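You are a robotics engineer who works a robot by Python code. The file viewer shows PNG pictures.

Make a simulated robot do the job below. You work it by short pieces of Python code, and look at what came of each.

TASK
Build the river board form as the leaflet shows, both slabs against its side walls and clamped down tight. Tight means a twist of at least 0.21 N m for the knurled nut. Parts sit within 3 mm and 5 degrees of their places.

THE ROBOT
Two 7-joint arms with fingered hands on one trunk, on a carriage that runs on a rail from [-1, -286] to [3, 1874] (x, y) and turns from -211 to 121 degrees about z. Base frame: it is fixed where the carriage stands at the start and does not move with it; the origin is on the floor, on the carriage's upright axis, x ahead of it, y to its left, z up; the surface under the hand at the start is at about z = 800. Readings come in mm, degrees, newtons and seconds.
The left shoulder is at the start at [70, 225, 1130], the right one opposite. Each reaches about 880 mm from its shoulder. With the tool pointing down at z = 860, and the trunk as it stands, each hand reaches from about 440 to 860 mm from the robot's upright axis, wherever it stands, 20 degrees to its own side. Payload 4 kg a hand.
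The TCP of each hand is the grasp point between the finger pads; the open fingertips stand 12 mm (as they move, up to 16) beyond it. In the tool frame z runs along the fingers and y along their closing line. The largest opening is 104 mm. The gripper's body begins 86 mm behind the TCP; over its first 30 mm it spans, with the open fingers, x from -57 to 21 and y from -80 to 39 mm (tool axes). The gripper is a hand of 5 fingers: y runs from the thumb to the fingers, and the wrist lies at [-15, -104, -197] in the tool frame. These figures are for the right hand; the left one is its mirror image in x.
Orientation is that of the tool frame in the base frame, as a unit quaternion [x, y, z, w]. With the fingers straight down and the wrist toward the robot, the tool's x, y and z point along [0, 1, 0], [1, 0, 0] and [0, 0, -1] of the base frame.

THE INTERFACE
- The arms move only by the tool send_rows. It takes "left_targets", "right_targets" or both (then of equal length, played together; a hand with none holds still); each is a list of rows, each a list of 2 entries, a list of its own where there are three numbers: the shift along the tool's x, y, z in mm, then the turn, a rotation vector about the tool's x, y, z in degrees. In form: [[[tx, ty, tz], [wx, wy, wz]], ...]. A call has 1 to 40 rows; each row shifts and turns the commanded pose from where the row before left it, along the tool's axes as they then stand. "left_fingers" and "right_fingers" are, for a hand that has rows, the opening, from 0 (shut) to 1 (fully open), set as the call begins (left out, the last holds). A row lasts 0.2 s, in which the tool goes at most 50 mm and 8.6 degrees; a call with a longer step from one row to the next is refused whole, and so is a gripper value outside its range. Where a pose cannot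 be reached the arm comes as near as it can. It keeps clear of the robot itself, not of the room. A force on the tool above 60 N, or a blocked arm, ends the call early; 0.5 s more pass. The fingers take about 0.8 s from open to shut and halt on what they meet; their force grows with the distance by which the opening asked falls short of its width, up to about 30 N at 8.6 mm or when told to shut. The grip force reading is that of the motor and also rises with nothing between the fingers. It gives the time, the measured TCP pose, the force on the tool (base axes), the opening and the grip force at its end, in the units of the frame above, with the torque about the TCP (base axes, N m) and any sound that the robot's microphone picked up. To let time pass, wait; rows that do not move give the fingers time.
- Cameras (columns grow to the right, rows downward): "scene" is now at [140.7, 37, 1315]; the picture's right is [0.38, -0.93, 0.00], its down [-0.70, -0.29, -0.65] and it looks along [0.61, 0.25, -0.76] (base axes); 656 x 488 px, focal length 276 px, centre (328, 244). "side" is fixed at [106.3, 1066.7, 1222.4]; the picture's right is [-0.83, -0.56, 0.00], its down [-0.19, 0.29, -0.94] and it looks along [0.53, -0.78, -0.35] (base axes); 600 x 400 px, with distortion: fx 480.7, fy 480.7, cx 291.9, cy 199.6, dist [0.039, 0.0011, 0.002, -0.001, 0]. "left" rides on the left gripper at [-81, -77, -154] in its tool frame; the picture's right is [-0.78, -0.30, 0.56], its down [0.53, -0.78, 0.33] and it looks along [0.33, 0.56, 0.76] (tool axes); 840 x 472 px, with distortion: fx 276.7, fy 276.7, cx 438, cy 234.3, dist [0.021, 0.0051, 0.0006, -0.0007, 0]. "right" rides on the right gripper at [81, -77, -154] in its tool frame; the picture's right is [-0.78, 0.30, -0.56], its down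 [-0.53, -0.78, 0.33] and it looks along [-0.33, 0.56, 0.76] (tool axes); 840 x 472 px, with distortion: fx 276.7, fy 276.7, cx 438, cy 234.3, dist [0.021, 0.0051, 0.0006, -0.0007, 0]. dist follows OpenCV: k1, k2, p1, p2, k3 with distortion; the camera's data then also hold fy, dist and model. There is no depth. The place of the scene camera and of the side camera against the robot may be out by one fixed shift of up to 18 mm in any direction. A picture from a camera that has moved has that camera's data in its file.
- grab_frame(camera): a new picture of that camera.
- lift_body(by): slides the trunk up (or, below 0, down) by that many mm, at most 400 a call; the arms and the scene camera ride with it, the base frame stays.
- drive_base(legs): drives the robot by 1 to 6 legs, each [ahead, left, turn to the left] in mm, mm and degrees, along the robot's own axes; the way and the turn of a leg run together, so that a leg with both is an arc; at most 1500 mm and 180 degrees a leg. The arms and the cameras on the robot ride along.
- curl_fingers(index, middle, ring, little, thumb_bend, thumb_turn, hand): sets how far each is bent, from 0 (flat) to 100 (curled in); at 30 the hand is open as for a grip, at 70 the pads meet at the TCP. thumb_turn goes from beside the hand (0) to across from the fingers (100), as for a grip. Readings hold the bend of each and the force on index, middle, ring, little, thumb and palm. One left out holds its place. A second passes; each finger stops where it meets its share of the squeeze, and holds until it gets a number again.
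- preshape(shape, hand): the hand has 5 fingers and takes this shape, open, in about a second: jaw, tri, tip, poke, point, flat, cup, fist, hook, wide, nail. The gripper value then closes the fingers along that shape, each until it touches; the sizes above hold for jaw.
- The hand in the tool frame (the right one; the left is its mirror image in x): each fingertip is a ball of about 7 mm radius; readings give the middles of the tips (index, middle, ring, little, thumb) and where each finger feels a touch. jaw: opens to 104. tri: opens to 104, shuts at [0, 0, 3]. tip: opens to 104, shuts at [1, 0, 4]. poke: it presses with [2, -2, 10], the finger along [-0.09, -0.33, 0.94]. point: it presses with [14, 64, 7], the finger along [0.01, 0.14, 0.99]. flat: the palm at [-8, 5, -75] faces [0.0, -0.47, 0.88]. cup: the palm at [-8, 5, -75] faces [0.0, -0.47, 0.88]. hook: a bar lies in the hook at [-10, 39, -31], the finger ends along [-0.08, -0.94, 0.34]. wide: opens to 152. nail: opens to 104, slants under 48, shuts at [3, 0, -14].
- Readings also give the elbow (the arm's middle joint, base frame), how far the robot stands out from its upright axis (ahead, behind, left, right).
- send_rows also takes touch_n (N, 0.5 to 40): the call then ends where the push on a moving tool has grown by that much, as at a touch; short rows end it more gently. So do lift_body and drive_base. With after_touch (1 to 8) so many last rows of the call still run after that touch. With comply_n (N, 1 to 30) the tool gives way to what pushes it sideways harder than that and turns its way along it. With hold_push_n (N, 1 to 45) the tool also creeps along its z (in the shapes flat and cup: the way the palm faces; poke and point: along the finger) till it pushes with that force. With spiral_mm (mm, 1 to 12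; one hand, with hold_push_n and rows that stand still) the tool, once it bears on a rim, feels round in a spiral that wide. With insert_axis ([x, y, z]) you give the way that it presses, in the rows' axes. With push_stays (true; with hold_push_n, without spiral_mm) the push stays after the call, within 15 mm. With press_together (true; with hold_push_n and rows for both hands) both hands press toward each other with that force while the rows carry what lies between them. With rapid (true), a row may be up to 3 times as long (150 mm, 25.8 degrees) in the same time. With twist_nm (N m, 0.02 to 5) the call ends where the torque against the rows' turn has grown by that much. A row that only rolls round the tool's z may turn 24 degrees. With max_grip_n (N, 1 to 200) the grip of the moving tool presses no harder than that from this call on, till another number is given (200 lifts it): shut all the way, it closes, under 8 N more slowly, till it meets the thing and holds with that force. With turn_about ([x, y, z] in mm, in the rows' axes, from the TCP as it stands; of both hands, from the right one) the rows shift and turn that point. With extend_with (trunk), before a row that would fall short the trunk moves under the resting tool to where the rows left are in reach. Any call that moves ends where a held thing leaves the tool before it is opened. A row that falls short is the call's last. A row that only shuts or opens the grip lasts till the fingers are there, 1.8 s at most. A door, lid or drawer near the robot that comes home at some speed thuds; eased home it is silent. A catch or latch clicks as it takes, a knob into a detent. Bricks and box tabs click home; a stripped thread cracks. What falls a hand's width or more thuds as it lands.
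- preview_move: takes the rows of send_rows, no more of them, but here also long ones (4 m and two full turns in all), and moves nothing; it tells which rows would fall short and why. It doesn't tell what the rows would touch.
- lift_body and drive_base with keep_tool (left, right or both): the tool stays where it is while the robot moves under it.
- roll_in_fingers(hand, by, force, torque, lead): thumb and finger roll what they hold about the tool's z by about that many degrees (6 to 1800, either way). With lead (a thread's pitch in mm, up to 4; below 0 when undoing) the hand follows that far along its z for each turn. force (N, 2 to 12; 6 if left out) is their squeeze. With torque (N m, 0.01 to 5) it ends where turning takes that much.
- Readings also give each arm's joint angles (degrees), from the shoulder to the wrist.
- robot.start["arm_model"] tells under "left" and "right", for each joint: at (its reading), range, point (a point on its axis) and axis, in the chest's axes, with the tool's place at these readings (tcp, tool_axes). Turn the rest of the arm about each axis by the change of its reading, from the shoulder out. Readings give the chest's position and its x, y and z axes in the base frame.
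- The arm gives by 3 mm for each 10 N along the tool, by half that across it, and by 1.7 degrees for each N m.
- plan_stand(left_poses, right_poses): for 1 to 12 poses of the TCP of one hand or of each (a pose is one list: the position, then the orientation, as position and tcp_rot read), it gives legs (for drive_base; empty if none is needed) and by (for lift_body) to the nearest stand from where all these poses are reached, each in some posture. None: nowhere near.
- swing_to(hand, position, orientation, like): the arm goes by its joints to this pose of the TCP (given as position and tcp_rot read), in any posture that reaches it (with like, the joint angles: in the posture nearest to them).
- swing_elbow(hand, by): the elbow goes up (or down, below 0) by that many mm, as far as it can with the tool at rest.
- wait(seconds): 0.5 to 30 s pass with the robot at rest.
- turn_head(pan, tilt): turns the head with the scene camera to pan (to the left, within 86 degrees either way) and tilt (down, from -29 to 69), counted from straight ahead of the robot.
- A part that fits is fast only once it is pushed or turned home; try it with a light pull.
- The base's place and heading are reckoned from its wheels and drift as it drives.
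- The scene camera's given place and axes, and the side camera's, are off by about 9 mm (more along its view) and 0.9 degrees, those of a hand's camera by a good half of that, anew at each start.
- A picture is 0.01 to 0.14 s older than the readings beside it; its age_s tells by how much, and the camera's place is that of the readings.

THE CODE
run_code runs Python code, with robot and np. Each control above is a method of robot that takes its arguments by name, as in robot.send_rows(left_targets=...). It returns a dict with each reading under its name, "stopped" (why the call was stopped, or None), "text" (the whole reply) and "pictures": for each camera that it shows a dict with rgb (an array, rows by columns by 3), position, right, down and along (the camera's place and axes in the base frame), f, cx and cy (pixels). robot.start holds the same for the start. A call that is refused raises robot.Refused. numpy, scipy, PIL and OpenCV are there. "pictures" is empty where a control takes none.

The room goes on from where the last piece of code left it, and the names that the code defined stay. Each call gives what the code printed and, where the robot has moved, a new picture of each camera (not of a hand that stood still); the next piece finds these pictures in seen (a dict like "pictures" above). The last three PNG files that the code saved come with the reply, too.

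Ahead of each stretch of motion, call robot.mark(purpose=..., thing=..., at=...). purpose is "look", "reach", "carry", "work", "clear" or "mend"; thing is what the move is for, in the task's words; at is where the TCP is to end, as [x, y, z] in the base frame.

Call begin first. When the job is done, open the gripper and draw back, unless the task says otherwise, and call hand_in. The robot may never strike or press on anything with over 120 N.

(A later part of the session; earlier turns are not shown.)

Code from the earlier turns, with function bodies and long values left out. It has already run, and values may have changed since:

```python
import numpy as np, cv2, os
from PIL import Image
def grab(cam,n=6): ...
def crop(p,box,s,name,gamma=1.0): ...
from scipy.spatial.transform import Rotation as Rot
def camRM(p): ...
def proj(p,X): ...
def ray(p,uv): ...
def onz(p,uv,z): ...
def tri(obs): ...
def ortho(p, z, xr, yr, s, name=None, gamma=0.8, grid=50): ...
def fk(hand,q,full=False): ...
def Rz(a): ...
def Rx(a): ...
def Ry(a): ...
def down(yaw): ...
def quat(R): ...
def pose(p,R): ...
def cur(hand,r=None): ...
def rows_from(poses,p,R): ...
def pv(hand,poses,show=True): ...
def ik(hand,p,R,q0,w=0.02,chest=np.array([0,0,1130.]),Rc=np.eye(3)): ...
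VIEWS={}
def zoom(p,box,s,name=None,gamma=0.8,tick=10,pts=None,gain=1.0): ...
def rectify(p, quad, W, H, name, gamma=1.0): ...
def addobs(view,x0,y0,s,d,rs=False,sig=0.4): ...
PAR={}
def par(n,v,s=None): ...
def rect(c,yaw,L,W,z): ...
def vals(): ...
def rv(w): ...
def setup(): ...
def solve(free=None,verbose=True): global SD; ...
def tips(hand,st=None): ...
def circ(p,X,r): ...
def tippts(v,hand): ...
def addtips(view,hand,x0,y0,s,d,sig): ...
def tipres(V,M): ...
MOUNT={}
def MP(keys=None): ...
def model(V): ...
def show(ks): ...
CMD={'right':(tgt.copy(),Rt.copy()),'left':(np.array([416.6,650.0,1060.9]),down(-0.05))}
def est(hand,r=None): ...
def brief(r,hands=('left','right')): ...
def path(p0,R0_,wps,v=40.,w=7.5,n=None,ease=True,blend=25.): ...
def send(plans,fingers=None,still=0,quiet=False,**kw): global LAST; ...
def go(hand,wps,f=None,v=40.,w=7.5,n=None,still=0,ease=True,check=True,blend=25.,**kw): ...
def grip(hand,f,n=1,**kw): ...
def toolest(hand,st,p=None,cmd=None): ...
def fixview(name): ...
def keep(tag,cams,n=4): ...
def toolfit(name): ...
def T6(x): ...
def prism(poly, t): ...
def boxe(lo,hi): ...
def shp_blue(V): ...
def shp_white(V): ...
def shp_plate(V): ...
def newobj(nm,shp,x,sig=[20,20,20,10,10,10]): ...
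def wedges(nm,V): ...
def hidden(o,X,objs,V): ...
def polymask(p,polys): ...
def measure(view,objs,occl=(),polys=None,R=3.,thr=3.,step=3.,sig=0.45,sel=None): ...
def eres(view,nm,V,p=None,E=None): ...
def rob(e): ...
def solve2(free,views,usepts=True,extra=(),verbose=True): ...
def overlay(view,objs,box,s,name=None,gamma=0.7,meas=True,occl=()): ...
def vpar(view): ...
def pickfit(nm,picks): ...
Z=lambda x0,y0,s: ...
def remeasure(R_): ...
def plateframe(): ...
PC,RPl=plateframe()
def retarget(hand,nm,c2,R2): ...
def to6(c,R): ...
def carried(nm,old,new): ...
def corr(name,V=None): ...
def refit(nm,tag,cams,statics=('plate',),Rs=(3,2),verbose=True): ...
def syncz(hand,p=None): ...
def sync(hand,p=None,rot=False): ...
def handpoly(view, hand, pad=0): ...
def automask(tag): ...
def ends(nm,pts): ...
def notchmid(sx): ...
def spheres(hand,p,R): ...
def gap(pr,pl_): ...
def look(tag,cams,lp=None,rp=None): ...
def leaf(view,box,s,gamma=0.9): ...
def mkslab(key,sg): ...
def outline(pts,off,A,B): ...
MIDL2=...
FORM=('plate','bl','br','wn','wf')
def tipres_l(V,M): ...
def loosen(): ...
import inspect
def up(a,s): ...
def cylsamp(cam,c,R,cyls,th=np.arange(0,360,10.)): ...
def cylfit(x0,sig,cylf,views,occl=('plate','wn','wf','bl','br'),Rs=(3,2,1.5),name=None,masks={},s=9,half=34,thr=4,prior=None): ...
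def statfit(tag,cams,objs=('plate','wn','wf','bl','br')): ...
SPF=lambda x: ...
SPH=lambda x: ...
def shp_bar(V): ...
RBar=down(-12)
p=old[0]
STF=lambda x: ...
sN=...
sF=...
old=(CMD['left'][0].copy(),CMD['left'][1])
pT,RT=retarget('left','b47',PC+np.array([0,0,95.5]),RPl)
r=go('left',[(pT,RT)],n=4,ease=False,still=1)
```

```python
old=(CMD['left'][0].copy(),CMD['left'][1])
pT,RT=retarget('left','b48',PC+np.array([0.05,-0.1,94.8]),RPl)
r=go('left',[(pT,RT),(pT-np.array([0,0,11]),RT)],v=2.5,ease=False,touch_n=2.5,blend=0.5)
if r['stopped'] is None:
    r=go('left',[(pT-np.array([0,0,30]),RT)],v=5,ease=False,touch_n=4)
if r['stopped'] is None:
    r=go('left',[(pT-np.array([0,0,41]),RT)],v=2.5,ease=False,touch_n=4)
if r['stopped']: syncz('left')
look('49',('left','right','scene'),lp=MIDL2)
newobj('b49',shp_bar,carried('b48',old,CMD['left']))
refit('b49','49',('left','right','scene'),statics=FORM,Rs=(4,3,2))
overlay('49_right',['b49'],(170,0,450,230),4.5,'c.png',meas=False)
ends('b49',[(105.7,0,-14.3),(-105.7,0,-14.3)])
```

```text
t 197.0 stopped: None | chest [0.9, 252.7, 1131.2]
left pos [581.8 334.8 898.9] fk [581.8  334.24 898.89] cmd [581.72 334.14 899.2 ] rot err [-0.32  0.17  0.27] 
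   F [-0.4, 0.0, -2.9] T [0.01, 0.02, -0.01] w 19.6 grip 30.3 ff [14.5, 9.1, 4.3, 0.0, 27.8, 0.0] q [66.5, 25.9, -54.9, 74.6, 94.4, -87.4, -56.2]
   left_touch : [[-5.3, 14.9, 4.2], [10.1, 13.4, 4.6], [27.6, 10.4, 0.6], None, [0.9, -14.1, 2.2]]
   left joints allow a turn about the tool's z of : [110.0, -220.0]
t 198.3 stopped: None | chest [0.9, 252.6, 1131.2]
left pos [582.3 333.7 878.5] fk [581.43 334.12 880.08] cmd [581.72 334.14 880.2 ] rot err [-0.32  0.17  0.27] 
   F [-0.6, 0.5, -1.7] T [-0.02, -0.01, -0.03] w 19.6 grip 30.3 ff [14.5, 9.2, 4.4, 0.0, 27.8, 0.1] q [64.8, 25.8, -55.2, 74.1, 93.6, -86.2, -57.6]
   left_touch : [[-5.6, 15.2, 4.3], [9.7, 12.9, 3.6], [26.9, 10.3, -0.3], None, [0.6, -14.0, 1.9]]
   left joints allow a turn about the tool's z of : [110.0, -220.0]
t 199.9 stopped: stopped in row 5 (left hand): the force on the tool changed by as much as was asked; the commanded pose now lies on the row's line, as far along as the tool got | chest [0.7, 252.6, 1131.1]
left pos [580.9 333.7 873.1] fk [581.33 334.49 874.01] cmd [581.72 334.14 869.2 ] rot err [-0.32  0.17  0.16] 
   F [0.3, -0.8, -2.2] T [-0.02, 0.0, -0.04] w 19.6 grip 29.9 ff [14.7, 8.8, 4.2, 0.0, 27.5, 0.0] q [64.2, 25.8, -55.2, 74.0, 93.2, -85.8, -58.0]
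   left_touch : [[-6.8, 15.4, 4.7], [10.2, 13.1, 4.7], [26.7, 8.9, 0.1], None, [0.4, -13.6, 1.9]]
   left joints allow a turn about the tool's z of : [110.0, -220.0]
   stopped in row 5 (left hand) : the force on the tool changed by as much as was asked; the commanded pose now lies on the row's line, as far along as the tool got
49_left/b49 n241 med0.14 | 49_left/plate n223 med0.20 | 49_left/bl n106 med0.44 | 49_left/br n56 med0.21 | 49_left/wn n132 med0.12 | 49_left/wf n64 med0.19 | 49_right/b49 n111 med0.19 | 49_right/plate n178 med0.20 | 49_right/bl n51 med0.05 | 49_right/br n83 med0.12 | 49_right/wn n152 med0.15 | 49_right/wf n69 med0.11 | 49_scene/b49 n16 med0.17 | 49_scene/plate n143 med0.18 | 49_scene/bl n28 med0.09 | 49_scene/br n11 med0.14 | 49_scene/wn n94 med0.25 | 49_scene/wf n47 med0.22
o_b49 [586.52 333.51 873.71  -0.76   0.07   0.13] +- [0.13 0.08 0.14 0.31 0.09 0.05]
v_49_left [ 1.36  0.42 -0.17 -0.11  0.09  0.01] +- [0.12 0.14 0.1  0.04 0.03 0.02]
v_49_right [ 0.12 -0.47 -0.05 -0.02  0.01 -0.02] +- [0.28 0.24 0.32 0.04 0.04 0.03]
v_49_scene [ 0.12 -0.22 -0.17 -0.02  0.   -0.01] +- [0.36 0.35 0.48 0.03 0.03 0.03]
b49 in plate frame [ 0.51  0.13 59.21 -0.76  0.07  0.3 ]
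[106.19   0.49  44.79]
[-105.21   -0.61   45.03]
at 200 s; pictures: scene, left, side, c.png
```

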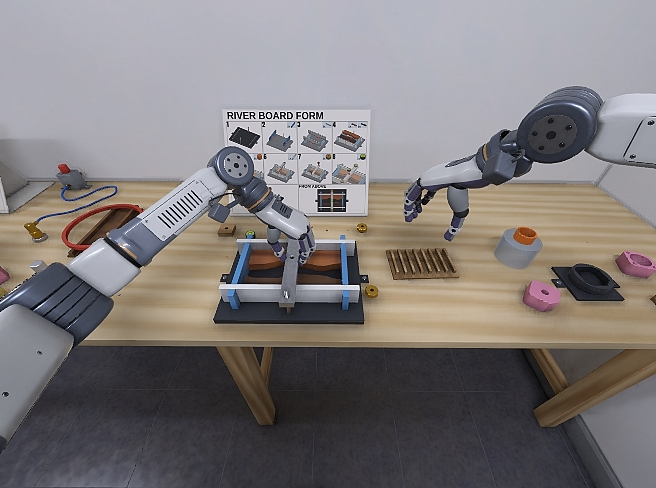

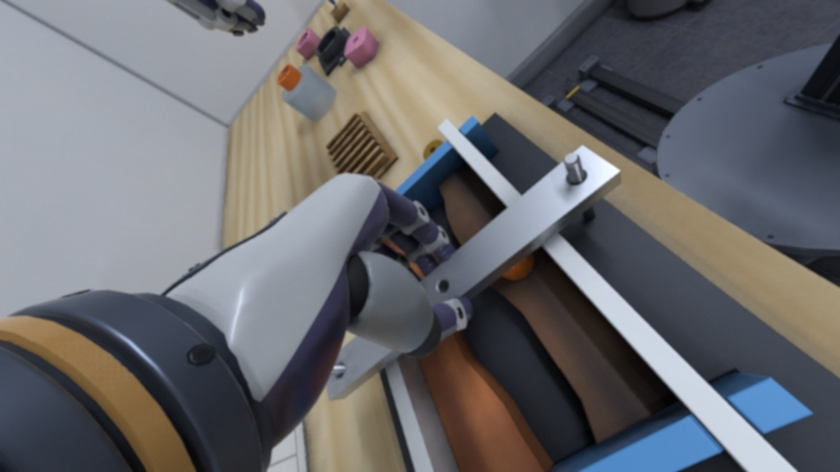

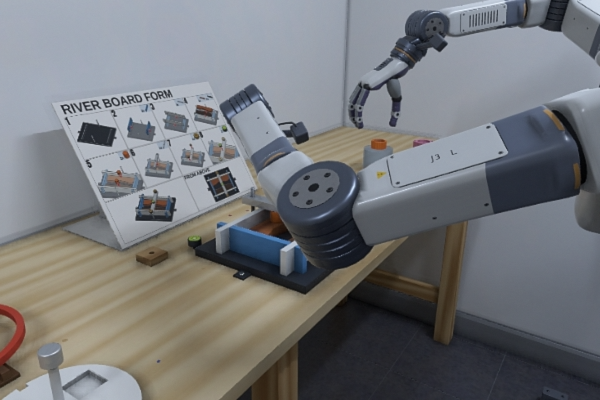

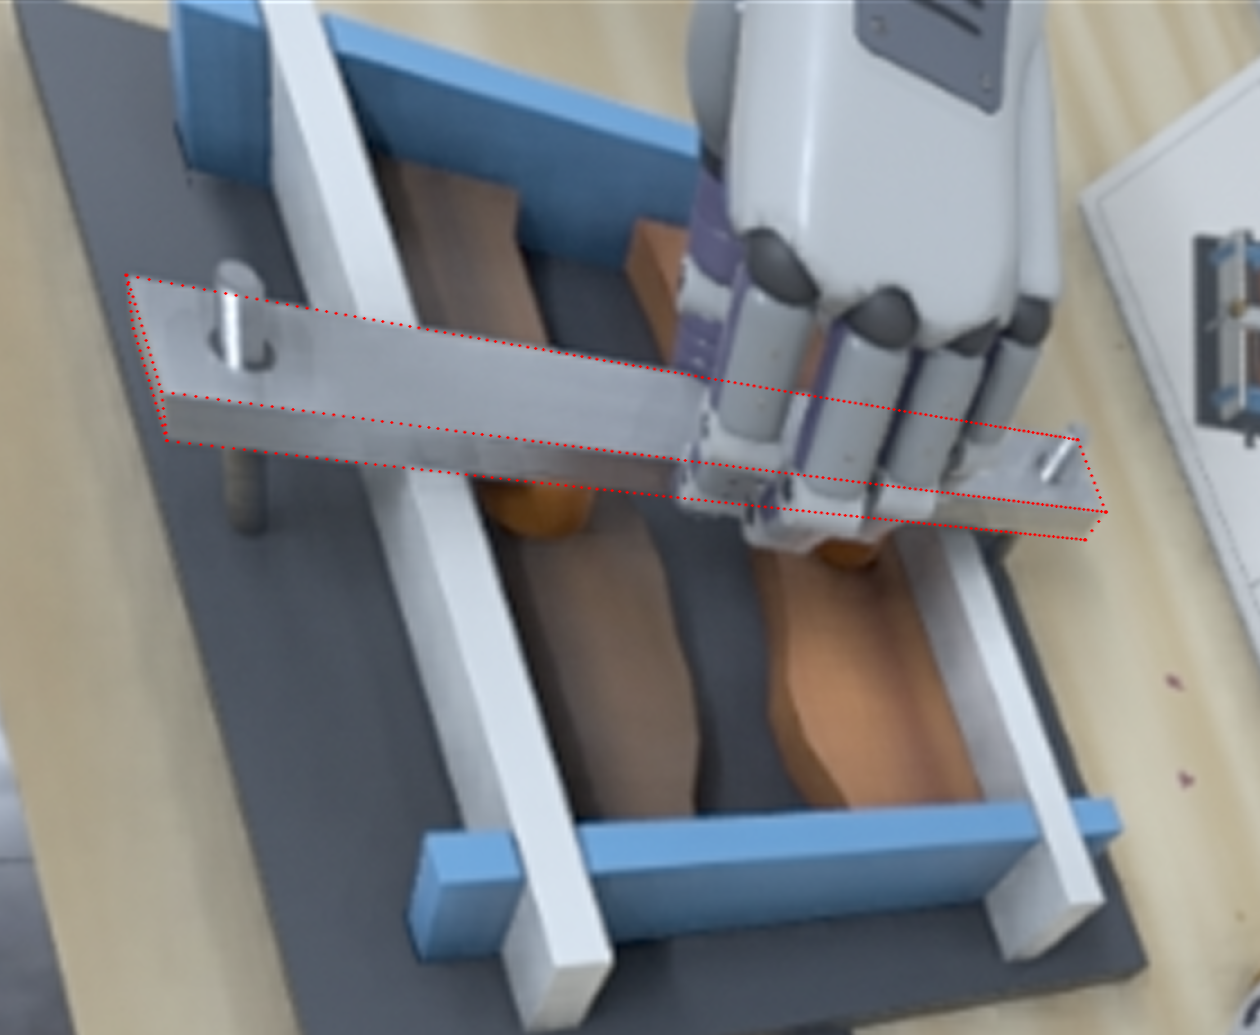

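```python
SN=np.array([480.2,333.7,893.3]); SF=np.array([691.9,332.85,893.3])
def fakecam(hand,p,R):
    ref=VIEWS['49_left' if hand=='left' else '49_right']; q=dict(ref); 
    Rc=R@MOUNT[hand][1].T
    q['position']=p+R@MOUNT[hand][0]; q['right'],q['down'],q['along']=Rc[:,0],Rc[:,1],Rc[:,2]; return q
q=fakecam('left',*CMD['left']); print(proj(q,SN),proj(corr('49_left'),SN))
for pos,yaw in(((715,500,930),-63),((715,500,900),-80),((690,510,900),-90),((670,520,900),-90),((660,520,900),-100),((700,520,880),-90)):
    q=fakecam('left',np.array(pos,float),down(yaw)); ok=robot.plan_stand(left_poses=[list(pos)+list(Rot.from_matrix(down(yaw)).as_quat())])
    print(pos,yaw,q['position'].round(0),proj(q,np.array([SN,SF])).round(0).tolist(),{k:ok[k] for k in ok if k in('legs','by')})
NUTF=lambda x:[(x[5],0,-x[6]),(x[7],-x[6],-(x[2]-799.7))]
statfit('46',('left',))
nF=cylfit([767.9,156.8,817.7,0,0,15,8,8],[3,3,2,.01,.01,2,2,2],NUTF,['45_left','42_left','45_scene','38_scene'],name='a.png',half=60,s=4.5)
nN=cylfit([539.6,155.2,817.7,0,0,15,8,8],[3,3,2,.01,.01,2,2,2],NUTF,['45_right','38_right','45_scene','35_left'],name='b.png',half=60,s=4.5)
a=leaf('19_right',(280,112,320,145),14); b=leaf('42_left',(280,112,320,145),14); Image.fromarray(np.hstack([a,b])).save('c.png')
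```

```text
[556.65 164.31] [571.31 157.62]
(715, 500, 930) -63 [ 608.  532. 1084.] [[940.0, -67.0], [496.0, 114.0]] {'legs': [[-0.3, 73.1, 0.0], [0.0, 0.0, -30.0]], 'by': 0.0}
(715, 500, 900) -80 [ 622.  562. 1054.] [[726.0, -102.0], [434.0, 113.0]] {'legs': [[-0.1, 148.1, 0.0], [0.0, 0.0, -30.0]], 'by': 0.0}
(690, 510, 900) -90 [ 609.  587. 1054.] [[586.0, -40.0], [390.0, 139.0]] {'legs': [[-0.1, 148.1, 0.0], [0.0, 0.0, -30.0]], 'by': 0.0}
(670, 520, 900) -90 [ 589.  597. 1054.] [[555.0, -21.0], [375.0, 146.0]] {'legs': [[-0.3, 73.1, 0.0], [0.0, 0.0, -30.0]], 'by': 0.0}
(660, 520, 900) -100 [ 594.  610. 1054.] [[494.0, 13.0], [350.0, 174.0]] {'legs': [[-0.1, 148.1, 0.0], [0.0, 0.0, -30.0]], 'by': 0.0}
(700, 520, 880) -90 [ 619.  597. 1034.] [[588.0, -88.0], [382.0, 115.0]] {'legs': [[-0.1, 150.0, 0.0], [0.0, 0.0, -30.0]], 'by': 0.0}
46_left/b46 n269 med0.09 | 46_left/plate n172 med0.08 | 46_left/wf n2 med1.95
46_left [-0.11 -0.17 -0.07 -0.02  0.01  0.01]
fit [767.37 156.41 817.    -0.    -0.    14.82   8.54   8.75] +- [0.21 0.32 0.34 0.01 0.01 0.1  0.5  0.37] 45_left n41 med0.96 | 42_left n78 med0.32 | 45_scene n82 med0.16 | 38_scene n82 med0.16
fit [539.59 155.47 816.24   0.     0.    14.77   8.2    8.82] +- [0.11 0.12 0.32 0.01 0.01 0.08 0.55 0.87] 45_right n58 med0.16 | 38_right n60 med0.18 | 45_scene n72 med0.17 | 35_left n60 med0.32
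at 200 s; pictures: scene, side, a.png, b.png, c.png
```

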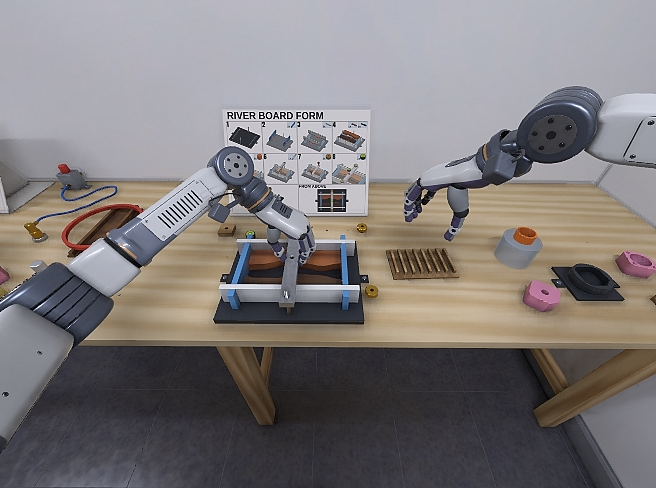

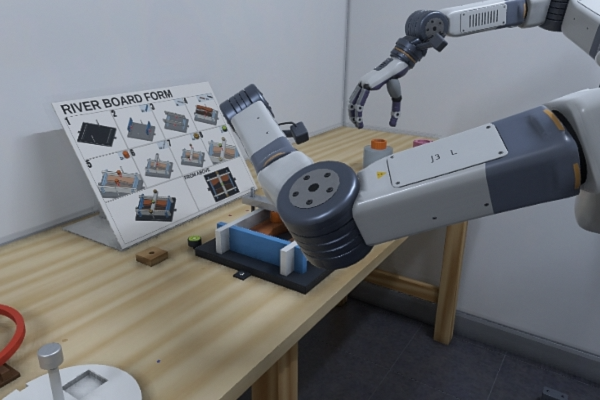

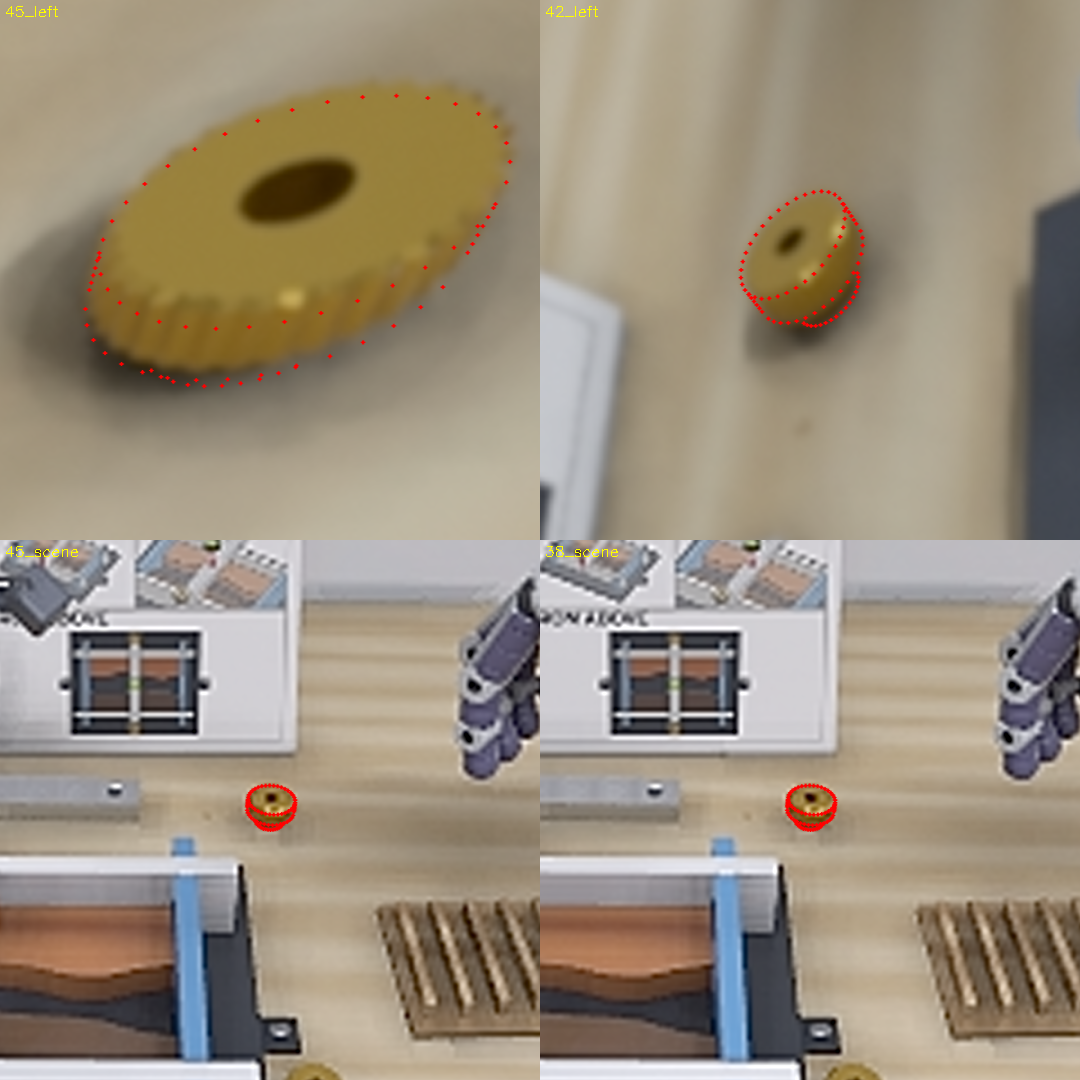

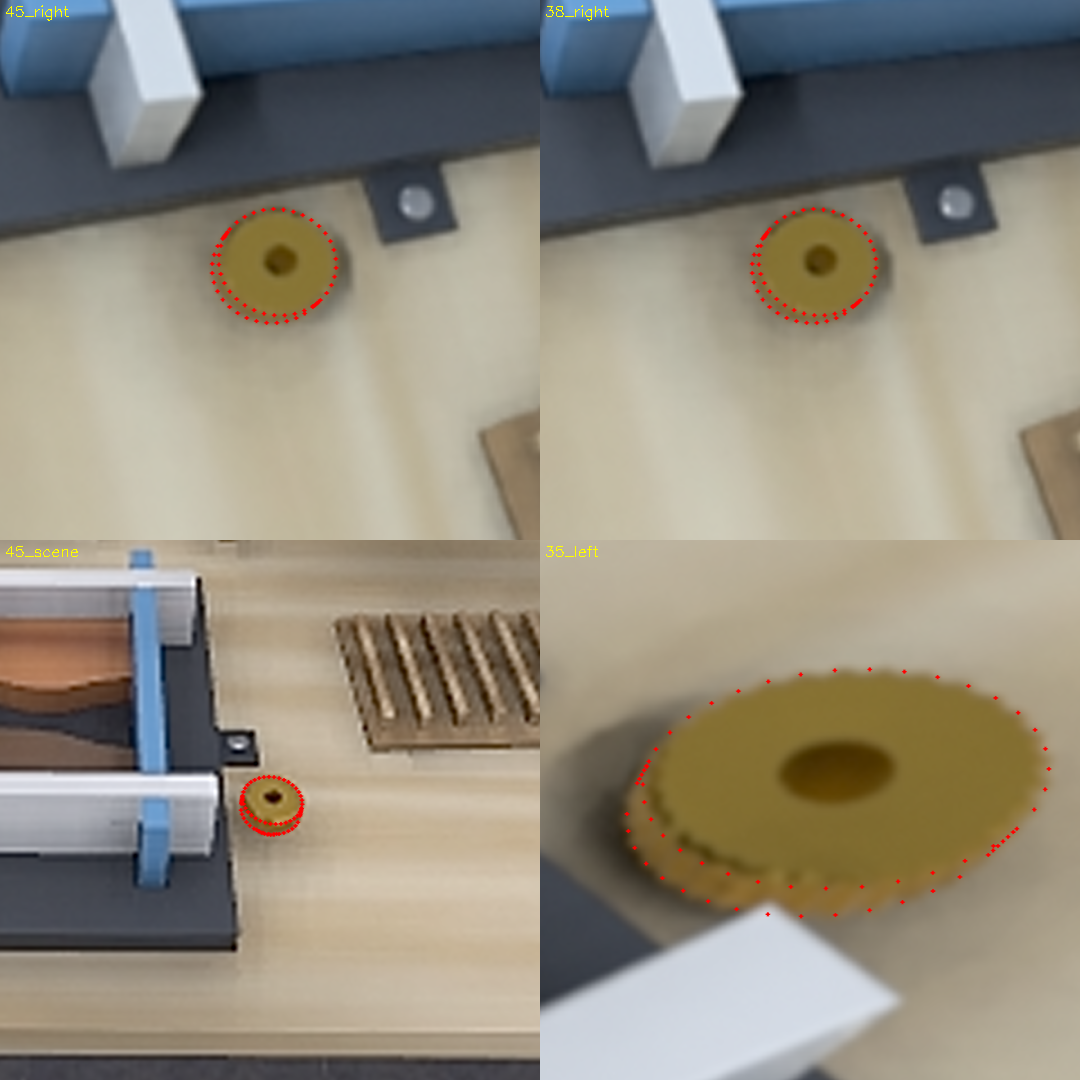

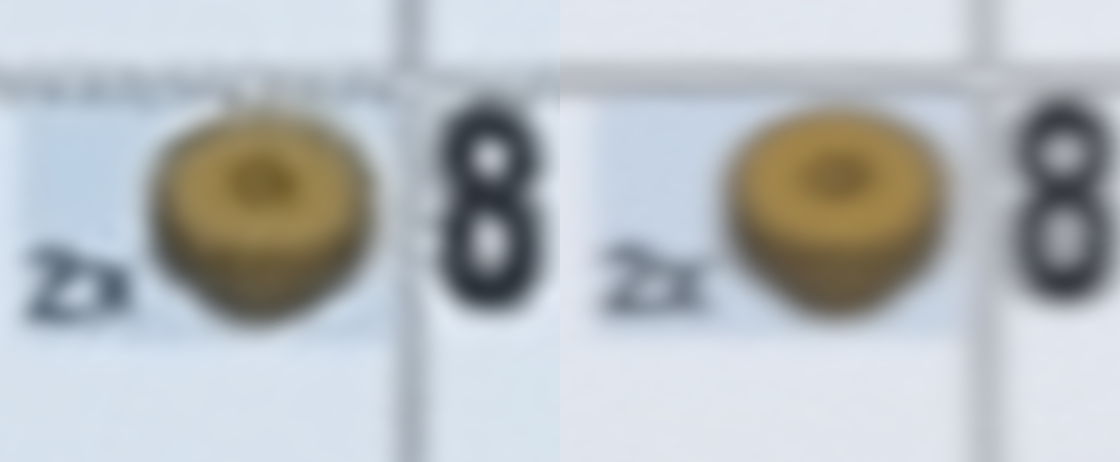

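```python
p0=CMD['left'][0].copy(); R0_=CMD['left'][1]
for pos,yaw in(((620,520,900),-100),((620,530,900),-110),((590,530,900),-100),((590,540,890),-105),((560,540,890),-100),((630,540,885),-105),((600,560,880),-100)):
    q=fakecam('left',np.array(pos,float),down(yaw))
    ps=path(p0,R0_,[((p0[0],p0[1],915),R0_),((p0[0]+5,470,925),down(yaw)),(pos,down(yaw))],40,7.5)
    t=robot.preview_move(left_targets=rows_from(ps,p0,R0_))['text']
    print(pos,yaw,q['position'].round(0),(proj(q,np.array([SN,SF]))+[14,-6]).round(0).tolist(),t[:70])
```

```text
(620, 520, 900) -100 [ 554.  610. 1054.] [[477.0, 43.0], [342.0, 193.0]] every row is in reach
left fingertips at the last pose, as now bent (b
(620, 530, 900) -110 [ 570.  630. 1054.] [[438.0, 63.0], [326.0, 215.0]] every row is in reach
left fingertips at the last pose, as now bent (b
(590, 530, 900) -100 [ 524.  620. 1054.] [[450.0, 65.0], [325.0, 205.0]] every row is in reach
left fingertips at the last pose, as now bent (b
(590, 540, 890) -105 [ 532.  635. 1044.] [[425.0, 66.0], [308.0, 212.0]] every row is in reach
left fingertips at the last pose, as now bent (b
(560, 540, 890) -100 [ 494.  630. 1044.] [[421.0, 77.0], [301.0, 213.0]] every row is in reach
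left fingertips at the last pose, as now bent (b
(630, 540, 885) -105 [ 572.  635. 1039.] [[448.0, 29.0], [325.0, 185.0]] every row is in reach
left fingertips at the last pose, as now bent (b
(600, 560, 880) -100 [ 534.  650. 1034.] [[434.0, 32.0], [311.0, 177.0]] every row is in reach
left fingertips at the last pose, as now bent (b
at 200 s; pictures: scene, side
```

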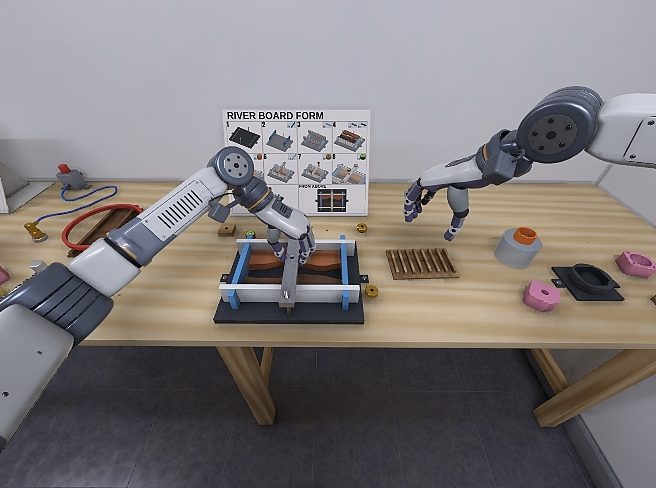

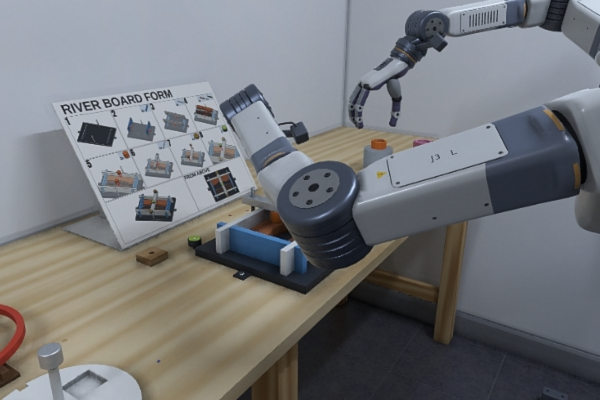

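```python
robot.mark(purpose='clear',thing='bar',at=[620,520,900])
grip('left',46/104,2,quiet=True)
robot.mark(purpose='reach',thing='knurled nut',at=[539.6,155.4,817.5])
LAST=robot.preshape(shape='tip',hand='right')
RNn=down(8)
pl=path(*CMD['left'],[((p0[0],p0[1],912),R0_),((p0[0]+15,450,925),down(-100)),((620,520,900),down(-100))],30,7.5,blend=18)
pr=path(*CMD['right'],[((540,150,890),RNn),((539.8,155.3,842),RNn)],16,4,blend=20)
N=max(len(pl),len(pr)); pl+=[pl[-1]]*(N-len(pl)); pr+=[pr[-1]]*(N-len(pr)); print(N,gap(pr,pl))
t=robot.preview_move(left_targets=rows_from(pl,*CMD['left']),right_targets=rows_from(pr,*CMD['right']))['text']; print(t[:200])
assert 'fall short' not in t and gap(pr,pl).min()>25
r=send({'left':pl,'right':pr},{'right':44/104})
print(r['right_fingertips'],r['right_bend'])
look('50',('left','right','scene','side'),lp=MIDL2)
```

```text
14 [171. 166. 178. 195. 214. 234. 253. 272. 283. 277. 272. 269. 267. 265.]
every row is in reach
left fingertips at the last pose, as now bent (base frame): [[609.0, 492.0, 895.0], [626.0, 489.0, 895.0], [642.0, 486.0, 899.0], [657.0, 481.0, 911.0], [625.0, 551.0, 896.0]]
ri
t 205.4 stopped: None | chest [0.6, 252.4, 1131.3]
left pos [620.2 519.  899.1] fk [619.37 519.33 900.36] cmd [620. 520. 900.] rot err [ 0.   0.  -0.1] 
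   F [-1.1, -0.3, -0.2] T [0.03, -0.03, -0.02] w 45.8 grip 0.0 ff [0.0, 0.0, 0.0, 0.0, 0.1, 0.1] q [68.5, 35.7, -48.8, 56.6, 97.0, -99.2, -81.6]
right pos [539.5 154.7 841.4] fk [539.14 155.24 842.59] cmd [539.8 155.3 842. ] rot err [ 0.   0.  -0.3] 
   F [-1.2, 0.2, -0.5] T [-0.01, 0.02, -0.03] w 43.1 grip 0.1 ff [0.1, 0.0, 0.0, 0.1, 0.0, 0.0] q [104.8, 32.7, -124.7, 114.4, 47.8, -55.3, 93.6]
   left joints allow a turn about the tool's z of : [50.0, -250.0]
   right joints allow a turn about the tool's z of : [110.0, -40.0]
[[0.0, 29.0, 4.0], [-8.5, -4.0, -46.7], [-25.5, -7.1, -54.9], [-35.8, -8.2, -62.6], [0.4, -30.7, 3.4]] [53.0, 93.0, 95.0, 96.0, 54.0, 100.0]
at 205 s; pictures: scene, right, left, side
```

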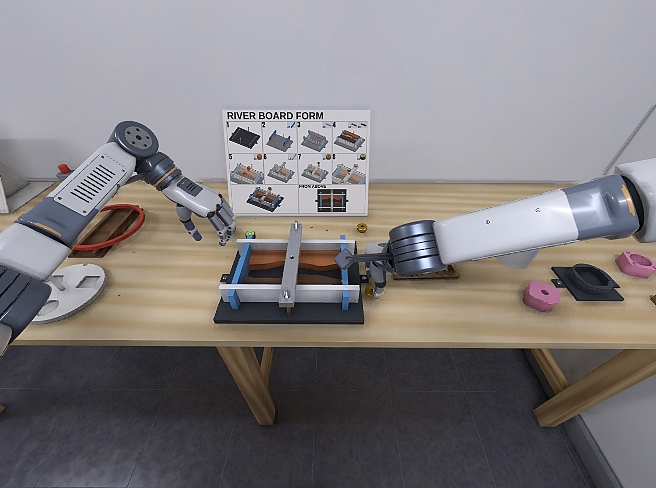

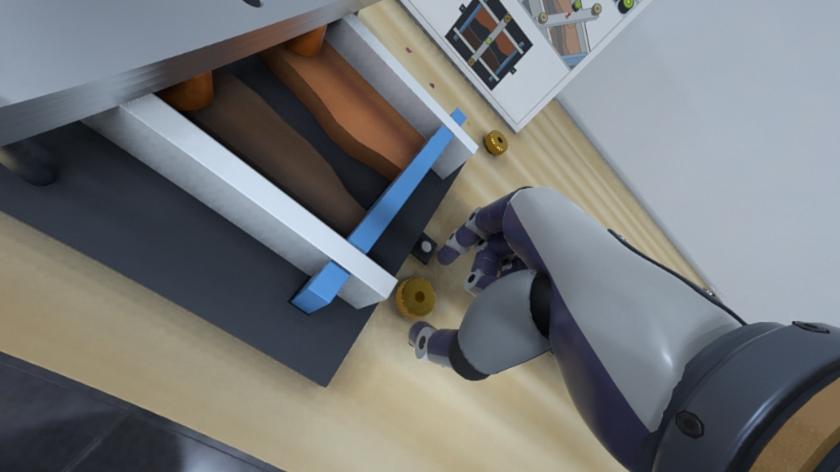

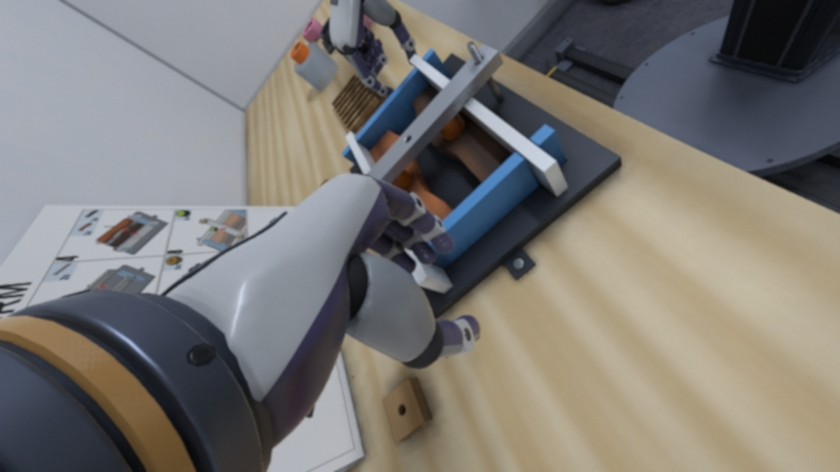

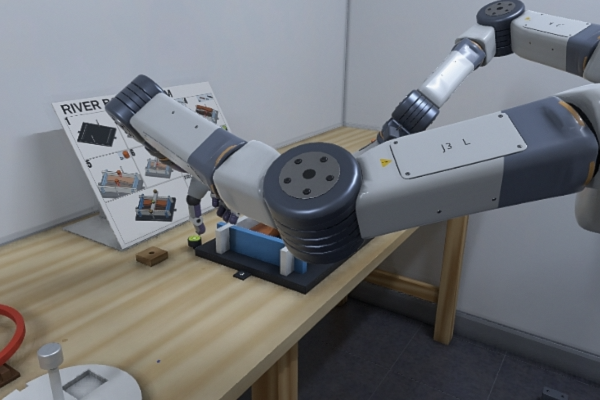

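```python
newobj('bar',shp_bar,PAR['o_b49'][0])
refit('bar','50',('left','right','scene'),statics=FORM,Rs=(3,2))
statfit('50',('right','left','scene'),objs=FORM+('bar',))
nN=cylfit([539.6,155.4,817.3,0,0,14.8,8.5,8.5],[3,3,2,.01,.01,2,2,2],NUTF,['50_right','45_right','45_scene','35_left'],name='b.png',half=32,s=8)
nF=cylfit([767.5,156.5,817.3,0,0,14.8,8.5,8.5],[3,3,2,.01,.01,2,2,2],NUTF,['50_right','42_left','45_scene','45_left'],name='a.png',half=22,s=12)
print(toolest('right',LAST,corr('50_right')))
p=corr('50_right'); P,R,_=toolest('right',LAST,p)
zoom(p,(370,200,520,380),5,'c.png',pts=proj(p,P+np.array(LAST['right_fingertips'])@R.T))
```

```text
50_left/bar n119 med0.25 | 50_left/plate n246 med0.15 | 50_left/bl n79 med0.57 | 50_left/br n75 med0.34 | 50_left/wn n100 med0.41 | 50_left/wf n48 med0.24 | 50_right/bar n217 med0.06 | 50_right/plate n104 med0.43 | 50_right/br n121 med0.19 | 50_right/wn n391 med0.19 | 50_right/wf n223 med0.08 | 50_scene/bar n26 med0.19 | 50_scene/plate n132 med0.22 | 50_scene/bl n28 med0.13 | 50_scene/br n1 med0.20 | 50_scene/wn n93 med0.21 | 50_scene/wf n67 med0.24
o_bar [586.66 334.23 873.68   0.75   0.1    0.13] +- [0.33 0.11 0.13 0.18 0.1  0.07]
v_50_left [ 0.88  0.68 -0.31 -0.05  0.02  0.  ] +- [0.24 0.16 0.28 0.04 0.05 0.03]
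v_50_right [0.33 0.23 1.32 0.06 0.09 0.07] +- [0.07 0.14 0.14 0.04 0.03 0.03]
v_50_scene [ 0.02 -0.22  0.   -0.02 -0.   -0.01] +- [0.37 0.36 0.49 0.03 0.03 0.03]
bar in plate frame [ 0.65  0.85 59.18  0.75  0.1   0.3 ]
50_right/plate n104 med0.41 | 50_right/br n121 med0.18 | 50_right/wn n393 med0.19 | 50_right/wf n223 med0.09 | 50_right/bar n217 med0.06
50_right [0.34 0.23 1.32 0.06 0.09 0.07]
50_left/plate n247 med0.15 | 50_left/bl n79 med0.57 | 50_left/br n75 med0.34 | 50_left/wn n100 med0.41 | 50_left/wf n48 med0.24 | 50_left/bar n119 med0.25
50_left [ 0.88  0.68 -0.31 -0.05  0.02  0.  ]
50_scene/plate n132 med0.22 | 50_scene/bl n28 med0.13 | 50_scene/br n1 med0.21 | 50_scene/wn n93 med0.21 | 50_scene/wf n67 med0.24 | 50_scene/bar n26 med0.19
50_scene [ 0.02 -0.22  0.   -0.02 -0.   -0.01]
fit [539.61 155.56 816.67   0.     0.    14.65   8.49   8.99] +- [0.13 0.15 0.35 0.01 0.01 0.08 0.48 0.79] 50_right n59 med0.42 | 45_right n58 med0.24 | 45_scene n74 med0.15 | 35_left n60 med0.49
fit [767.11 156.93 816.91  -0.    -0.    14.81   8.8    8.67] +- [0.17 0.2  0.23 0.01 0.01 0.09 0.36 0.3 ] 50_right n79 med0.17 | 42_left n78 med0.26 | 45_scene n82 med0.15 | 45_left n33 med0.41
(array([538.84, 154.59, 841.82]), array([[-0.13,  0.99, -0.  ],
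       [ 0.99,  0.13, -0.01],
       [-0.  , -0.01, -1.  ]]), [array([539.5, 154.7, 841.4]), array([539.13, 155.13, 841.93]), array([537.9 , 153.94, 842.13])])
at 205 s; pictures: b.png, a.png, c.png
```

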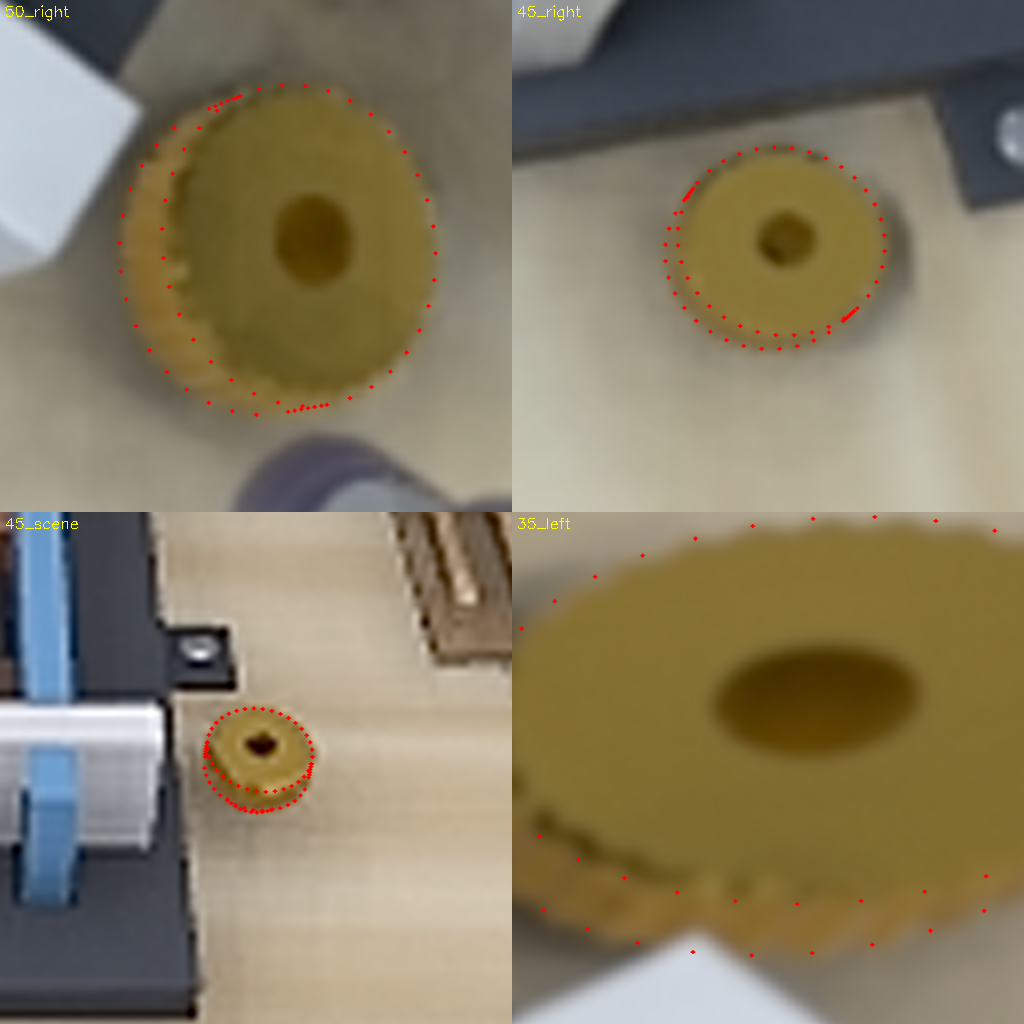

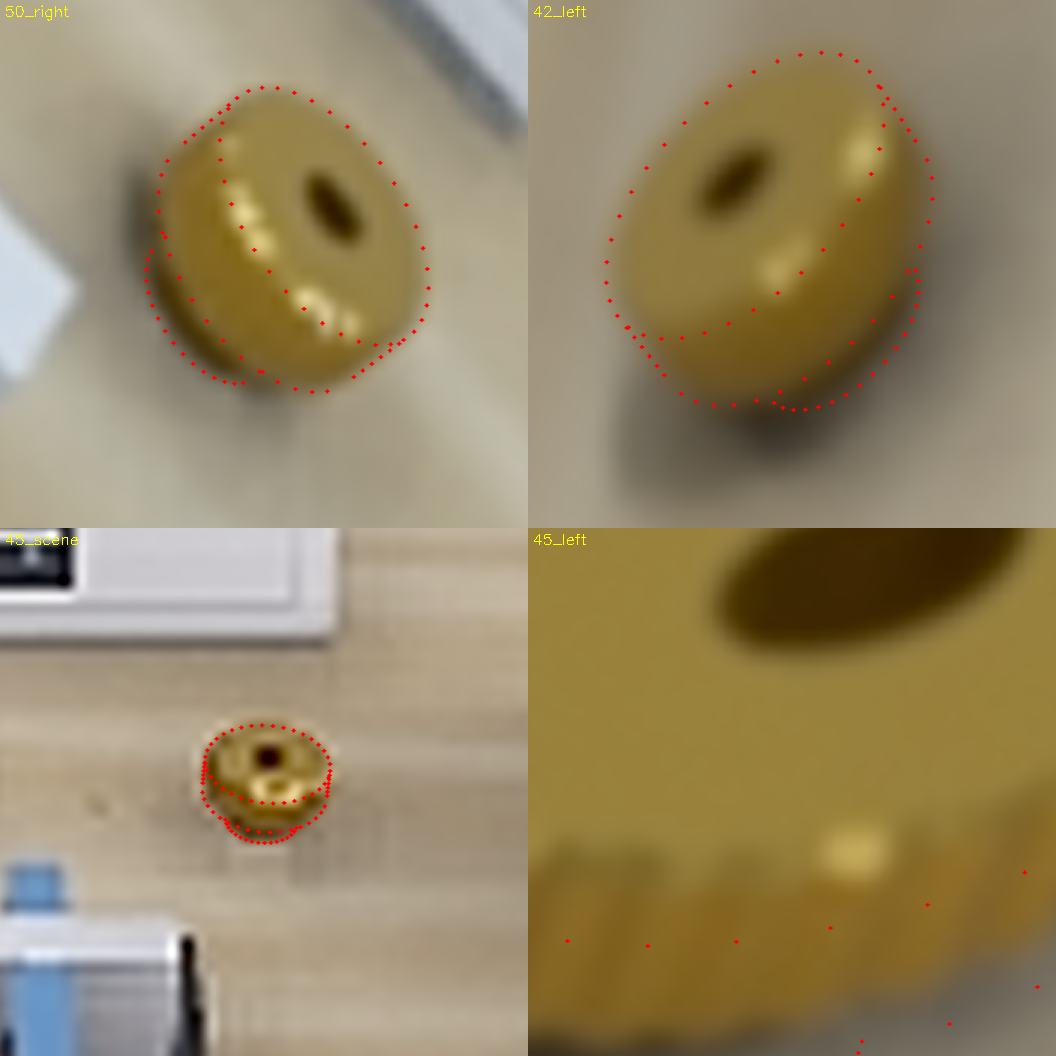

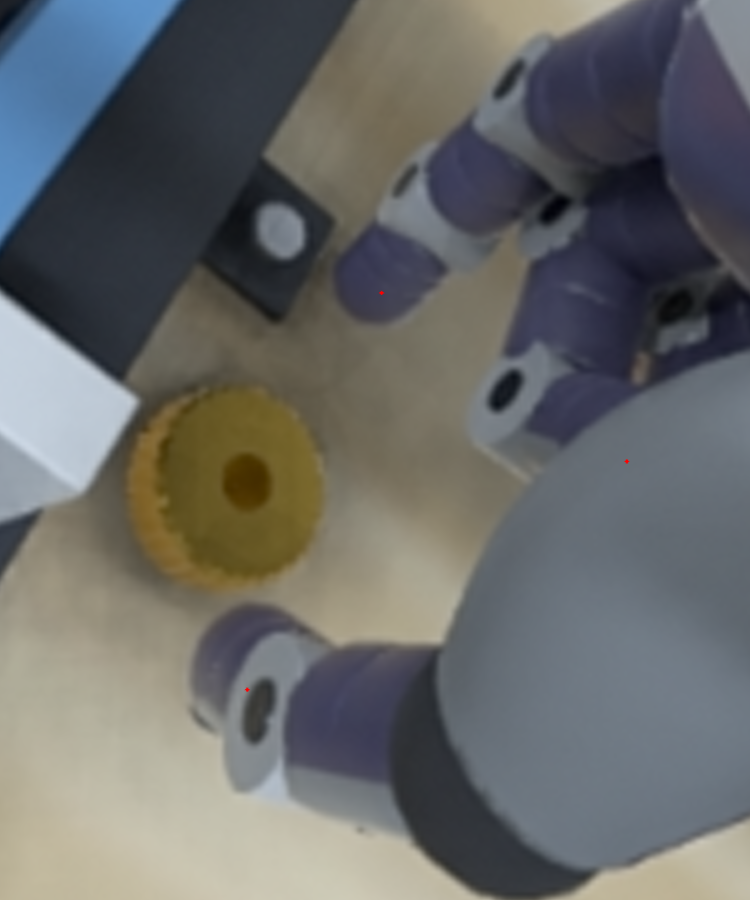

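```python
src=inspect.getsource(cylsamp).replace("vis.append(np.full(6,d>r))","vis.append(np.full(6,d>r and zt-zb>0.1))").replace("if ((o[2]>z) if top else (o[2]<z)) else front)","if ((o[2]>z) if top else (o[2]<z)) else front&(zt-zb>0.1))")
exec(src)
NUTH=lambda x:[(4.1,0,0),(14.75,-1.0,-9.6),(8.6,-9.6,-18)]
r=go('right',[((540.7,156.0,816.6),RNn)],v=8,touch_n=3)
print(tips('right')[[0,4]], tips('right')[[0,4]].mean(0))
if r['stopped'] is None:
    r=grip('right',0,5,max_grip_n=12); print(r['right_fingertips'])
    if 22<r['right_width']<31:
        RSn=down(40)
        robot.mark(purpose='carry',thing='knurled nut',at=[SN[0],SN[1],908])
        r=go('right',[((540.7,154,850),RNn),((532,165,895),down(12)),((490,300,932),down(38)),((SN[0]+0.8,SN[1]+0.5,930),RSn),((SN[0]+0.8,SN[1]+0.5,916),RSn)],v=30,blend=14)
        print(r['right_fingertips'])
        look('51',('left','right','scene','side'),lp=MIDL2)
        statfit('51',('left','right','scene'),objs=FORM+('bar',))
        x=cylfit([SN[0],SN[1],917.5,0,0],[4,4,4,8,8],NUTH,['51_right','51_left','51_scene'],name='a.png',half=34,s=8,occl=None)
        print(x[:3]-SN)
```

```text
t 206.9 stopped: None | chest [0.6, 252.5, 1131.3]
right pos [542.3 156.5 815.7] fk [540.89 156.56 816.49] cmd [540.7 156.  816.6] rot err [ 0.   0.  -0.3] 
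   F [0.4, 0.9, -0.3] T [-0.01, 0.01, 0.04] w 43.1 grip 0.1 ff [0.0, 0.0, 0.0, 0.1, 0.1, 0.0] q [100.9, 31.9, -124.9, 112.5, 43.9, -54.9, 95.2]
   right joints allow a turn about the tool's z of : [110.0, -40.0]
[[571.04 160.39 811.7 ]
 [511.82 152.78 812.3 ]] [541.43 156.58 812.  ]
t 209.4 stopped: None | chest [0.7, 252.6, 1131.3]
right pos [542.3 156.6 815.6] fk [540.96 156.66 816.44] cmd [540.7 156.  816.6] rot err [ 0.   0.  -0.3] 
   F [0.7, 0.1, -0.1] T [0.01, 0.02, -0.02] w 24.9 grip 12.2 ff [11.0, 0.0, 0.0, 0.0, 11.0, 0.0] q [100.9, 31.9, -124.9, 112.5, 43.9, -54.9, 95.2]
   left_mean force : [-0.25, -0.05, 0.06]
   right_mean force : [-0.2, -0.02, 0.14]
   right_touch : [[0.3, 12.7, 4.0], None, None, None, [-0.8, -15.7, 3.3]]
   right joints allow a turn about the tool's z of : [110.0, -40.0]
[[0.4, 16.8, 3.4], [-8.0, -3.4, -57.7], [-25.0, -5.7, -64.0], [-36.9, -6.0, -70.5], [0.4, -20.8, 3.8]]
t 212.1 stopped: None | chest [1.6, 252.8, 1130.3]
right pos [481.1 336.1 916.2] fk [482.57 336.27 915.65] cmd [481.  334.2 916. ] rot err [ 0.25  0.26 -0.41] 
   F [-1.0, -0.4, -1.2] T [-0.02, -0.04, 0.01] w 24.9 grip 11.9 ff [10.9, 0.0, 0.0, 0.0, 11.0, 0.0] q [111.1, 13.6, -115.1, 110.1, 64.9, -46.0, 72.3]
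   right_touch : [[0.1, 13.5, 3.6], None, None, None, [-0.5, -14.8, 3.4]]
   right joints allow a turn about the tool's z of : [140.0, -200.0]
[[0.4, 16.8, 3.4], [-8.1, -2.8, -58.7], [-26.3, -4.2, -65.5], [-37.1, -5.4, -71.4], [0.4, -20.8, 3.8]]
51_left/plate n246 med0.14 | 51_left/bl n79 med0.53 | 51_left/br n81 med0.36 | 51_left/wn n103 med0.36 | 51_left/wf n48 med0.28 | 51_left/bar n116 med0.23
51_left [ 0.82  0.53 -0.1  -0.05  0.03  0.03]
51_right/plate n275 med0.19 | 51_right/bl n80 med0.17 | 51_right/br n49 med0.13 | 51_right/wn n185 med0.19 | 51_right/wf n47 med0.17 | 51_right/bar n38 med0.17
51_right [ 0.52 -0.16  0.68 -0.02  0.03  0.05]
51_scene/plate n119 med0.18 | 51_scene/bl n5 med0.15 | 51_scene/br n7 med0.10 | 51_scene/wn n75 med0.24 | 51_scene/bar n9 med0.24
51_scene [ 0.19 -0.19  0.42 -0.02 -0.01  0.01]
fit [482.86 333.6  918.18   0.89   0.5 ] +- [0.12 0.11 0.12 0.83 0.8 ] 51_right n91 med0.26 | 51_left n100 med0.38 | 51_scene n96 med0.27
[ 2.66 -0.1  24.88]
at 212 s; pictures: scene, right, side, a.png
```

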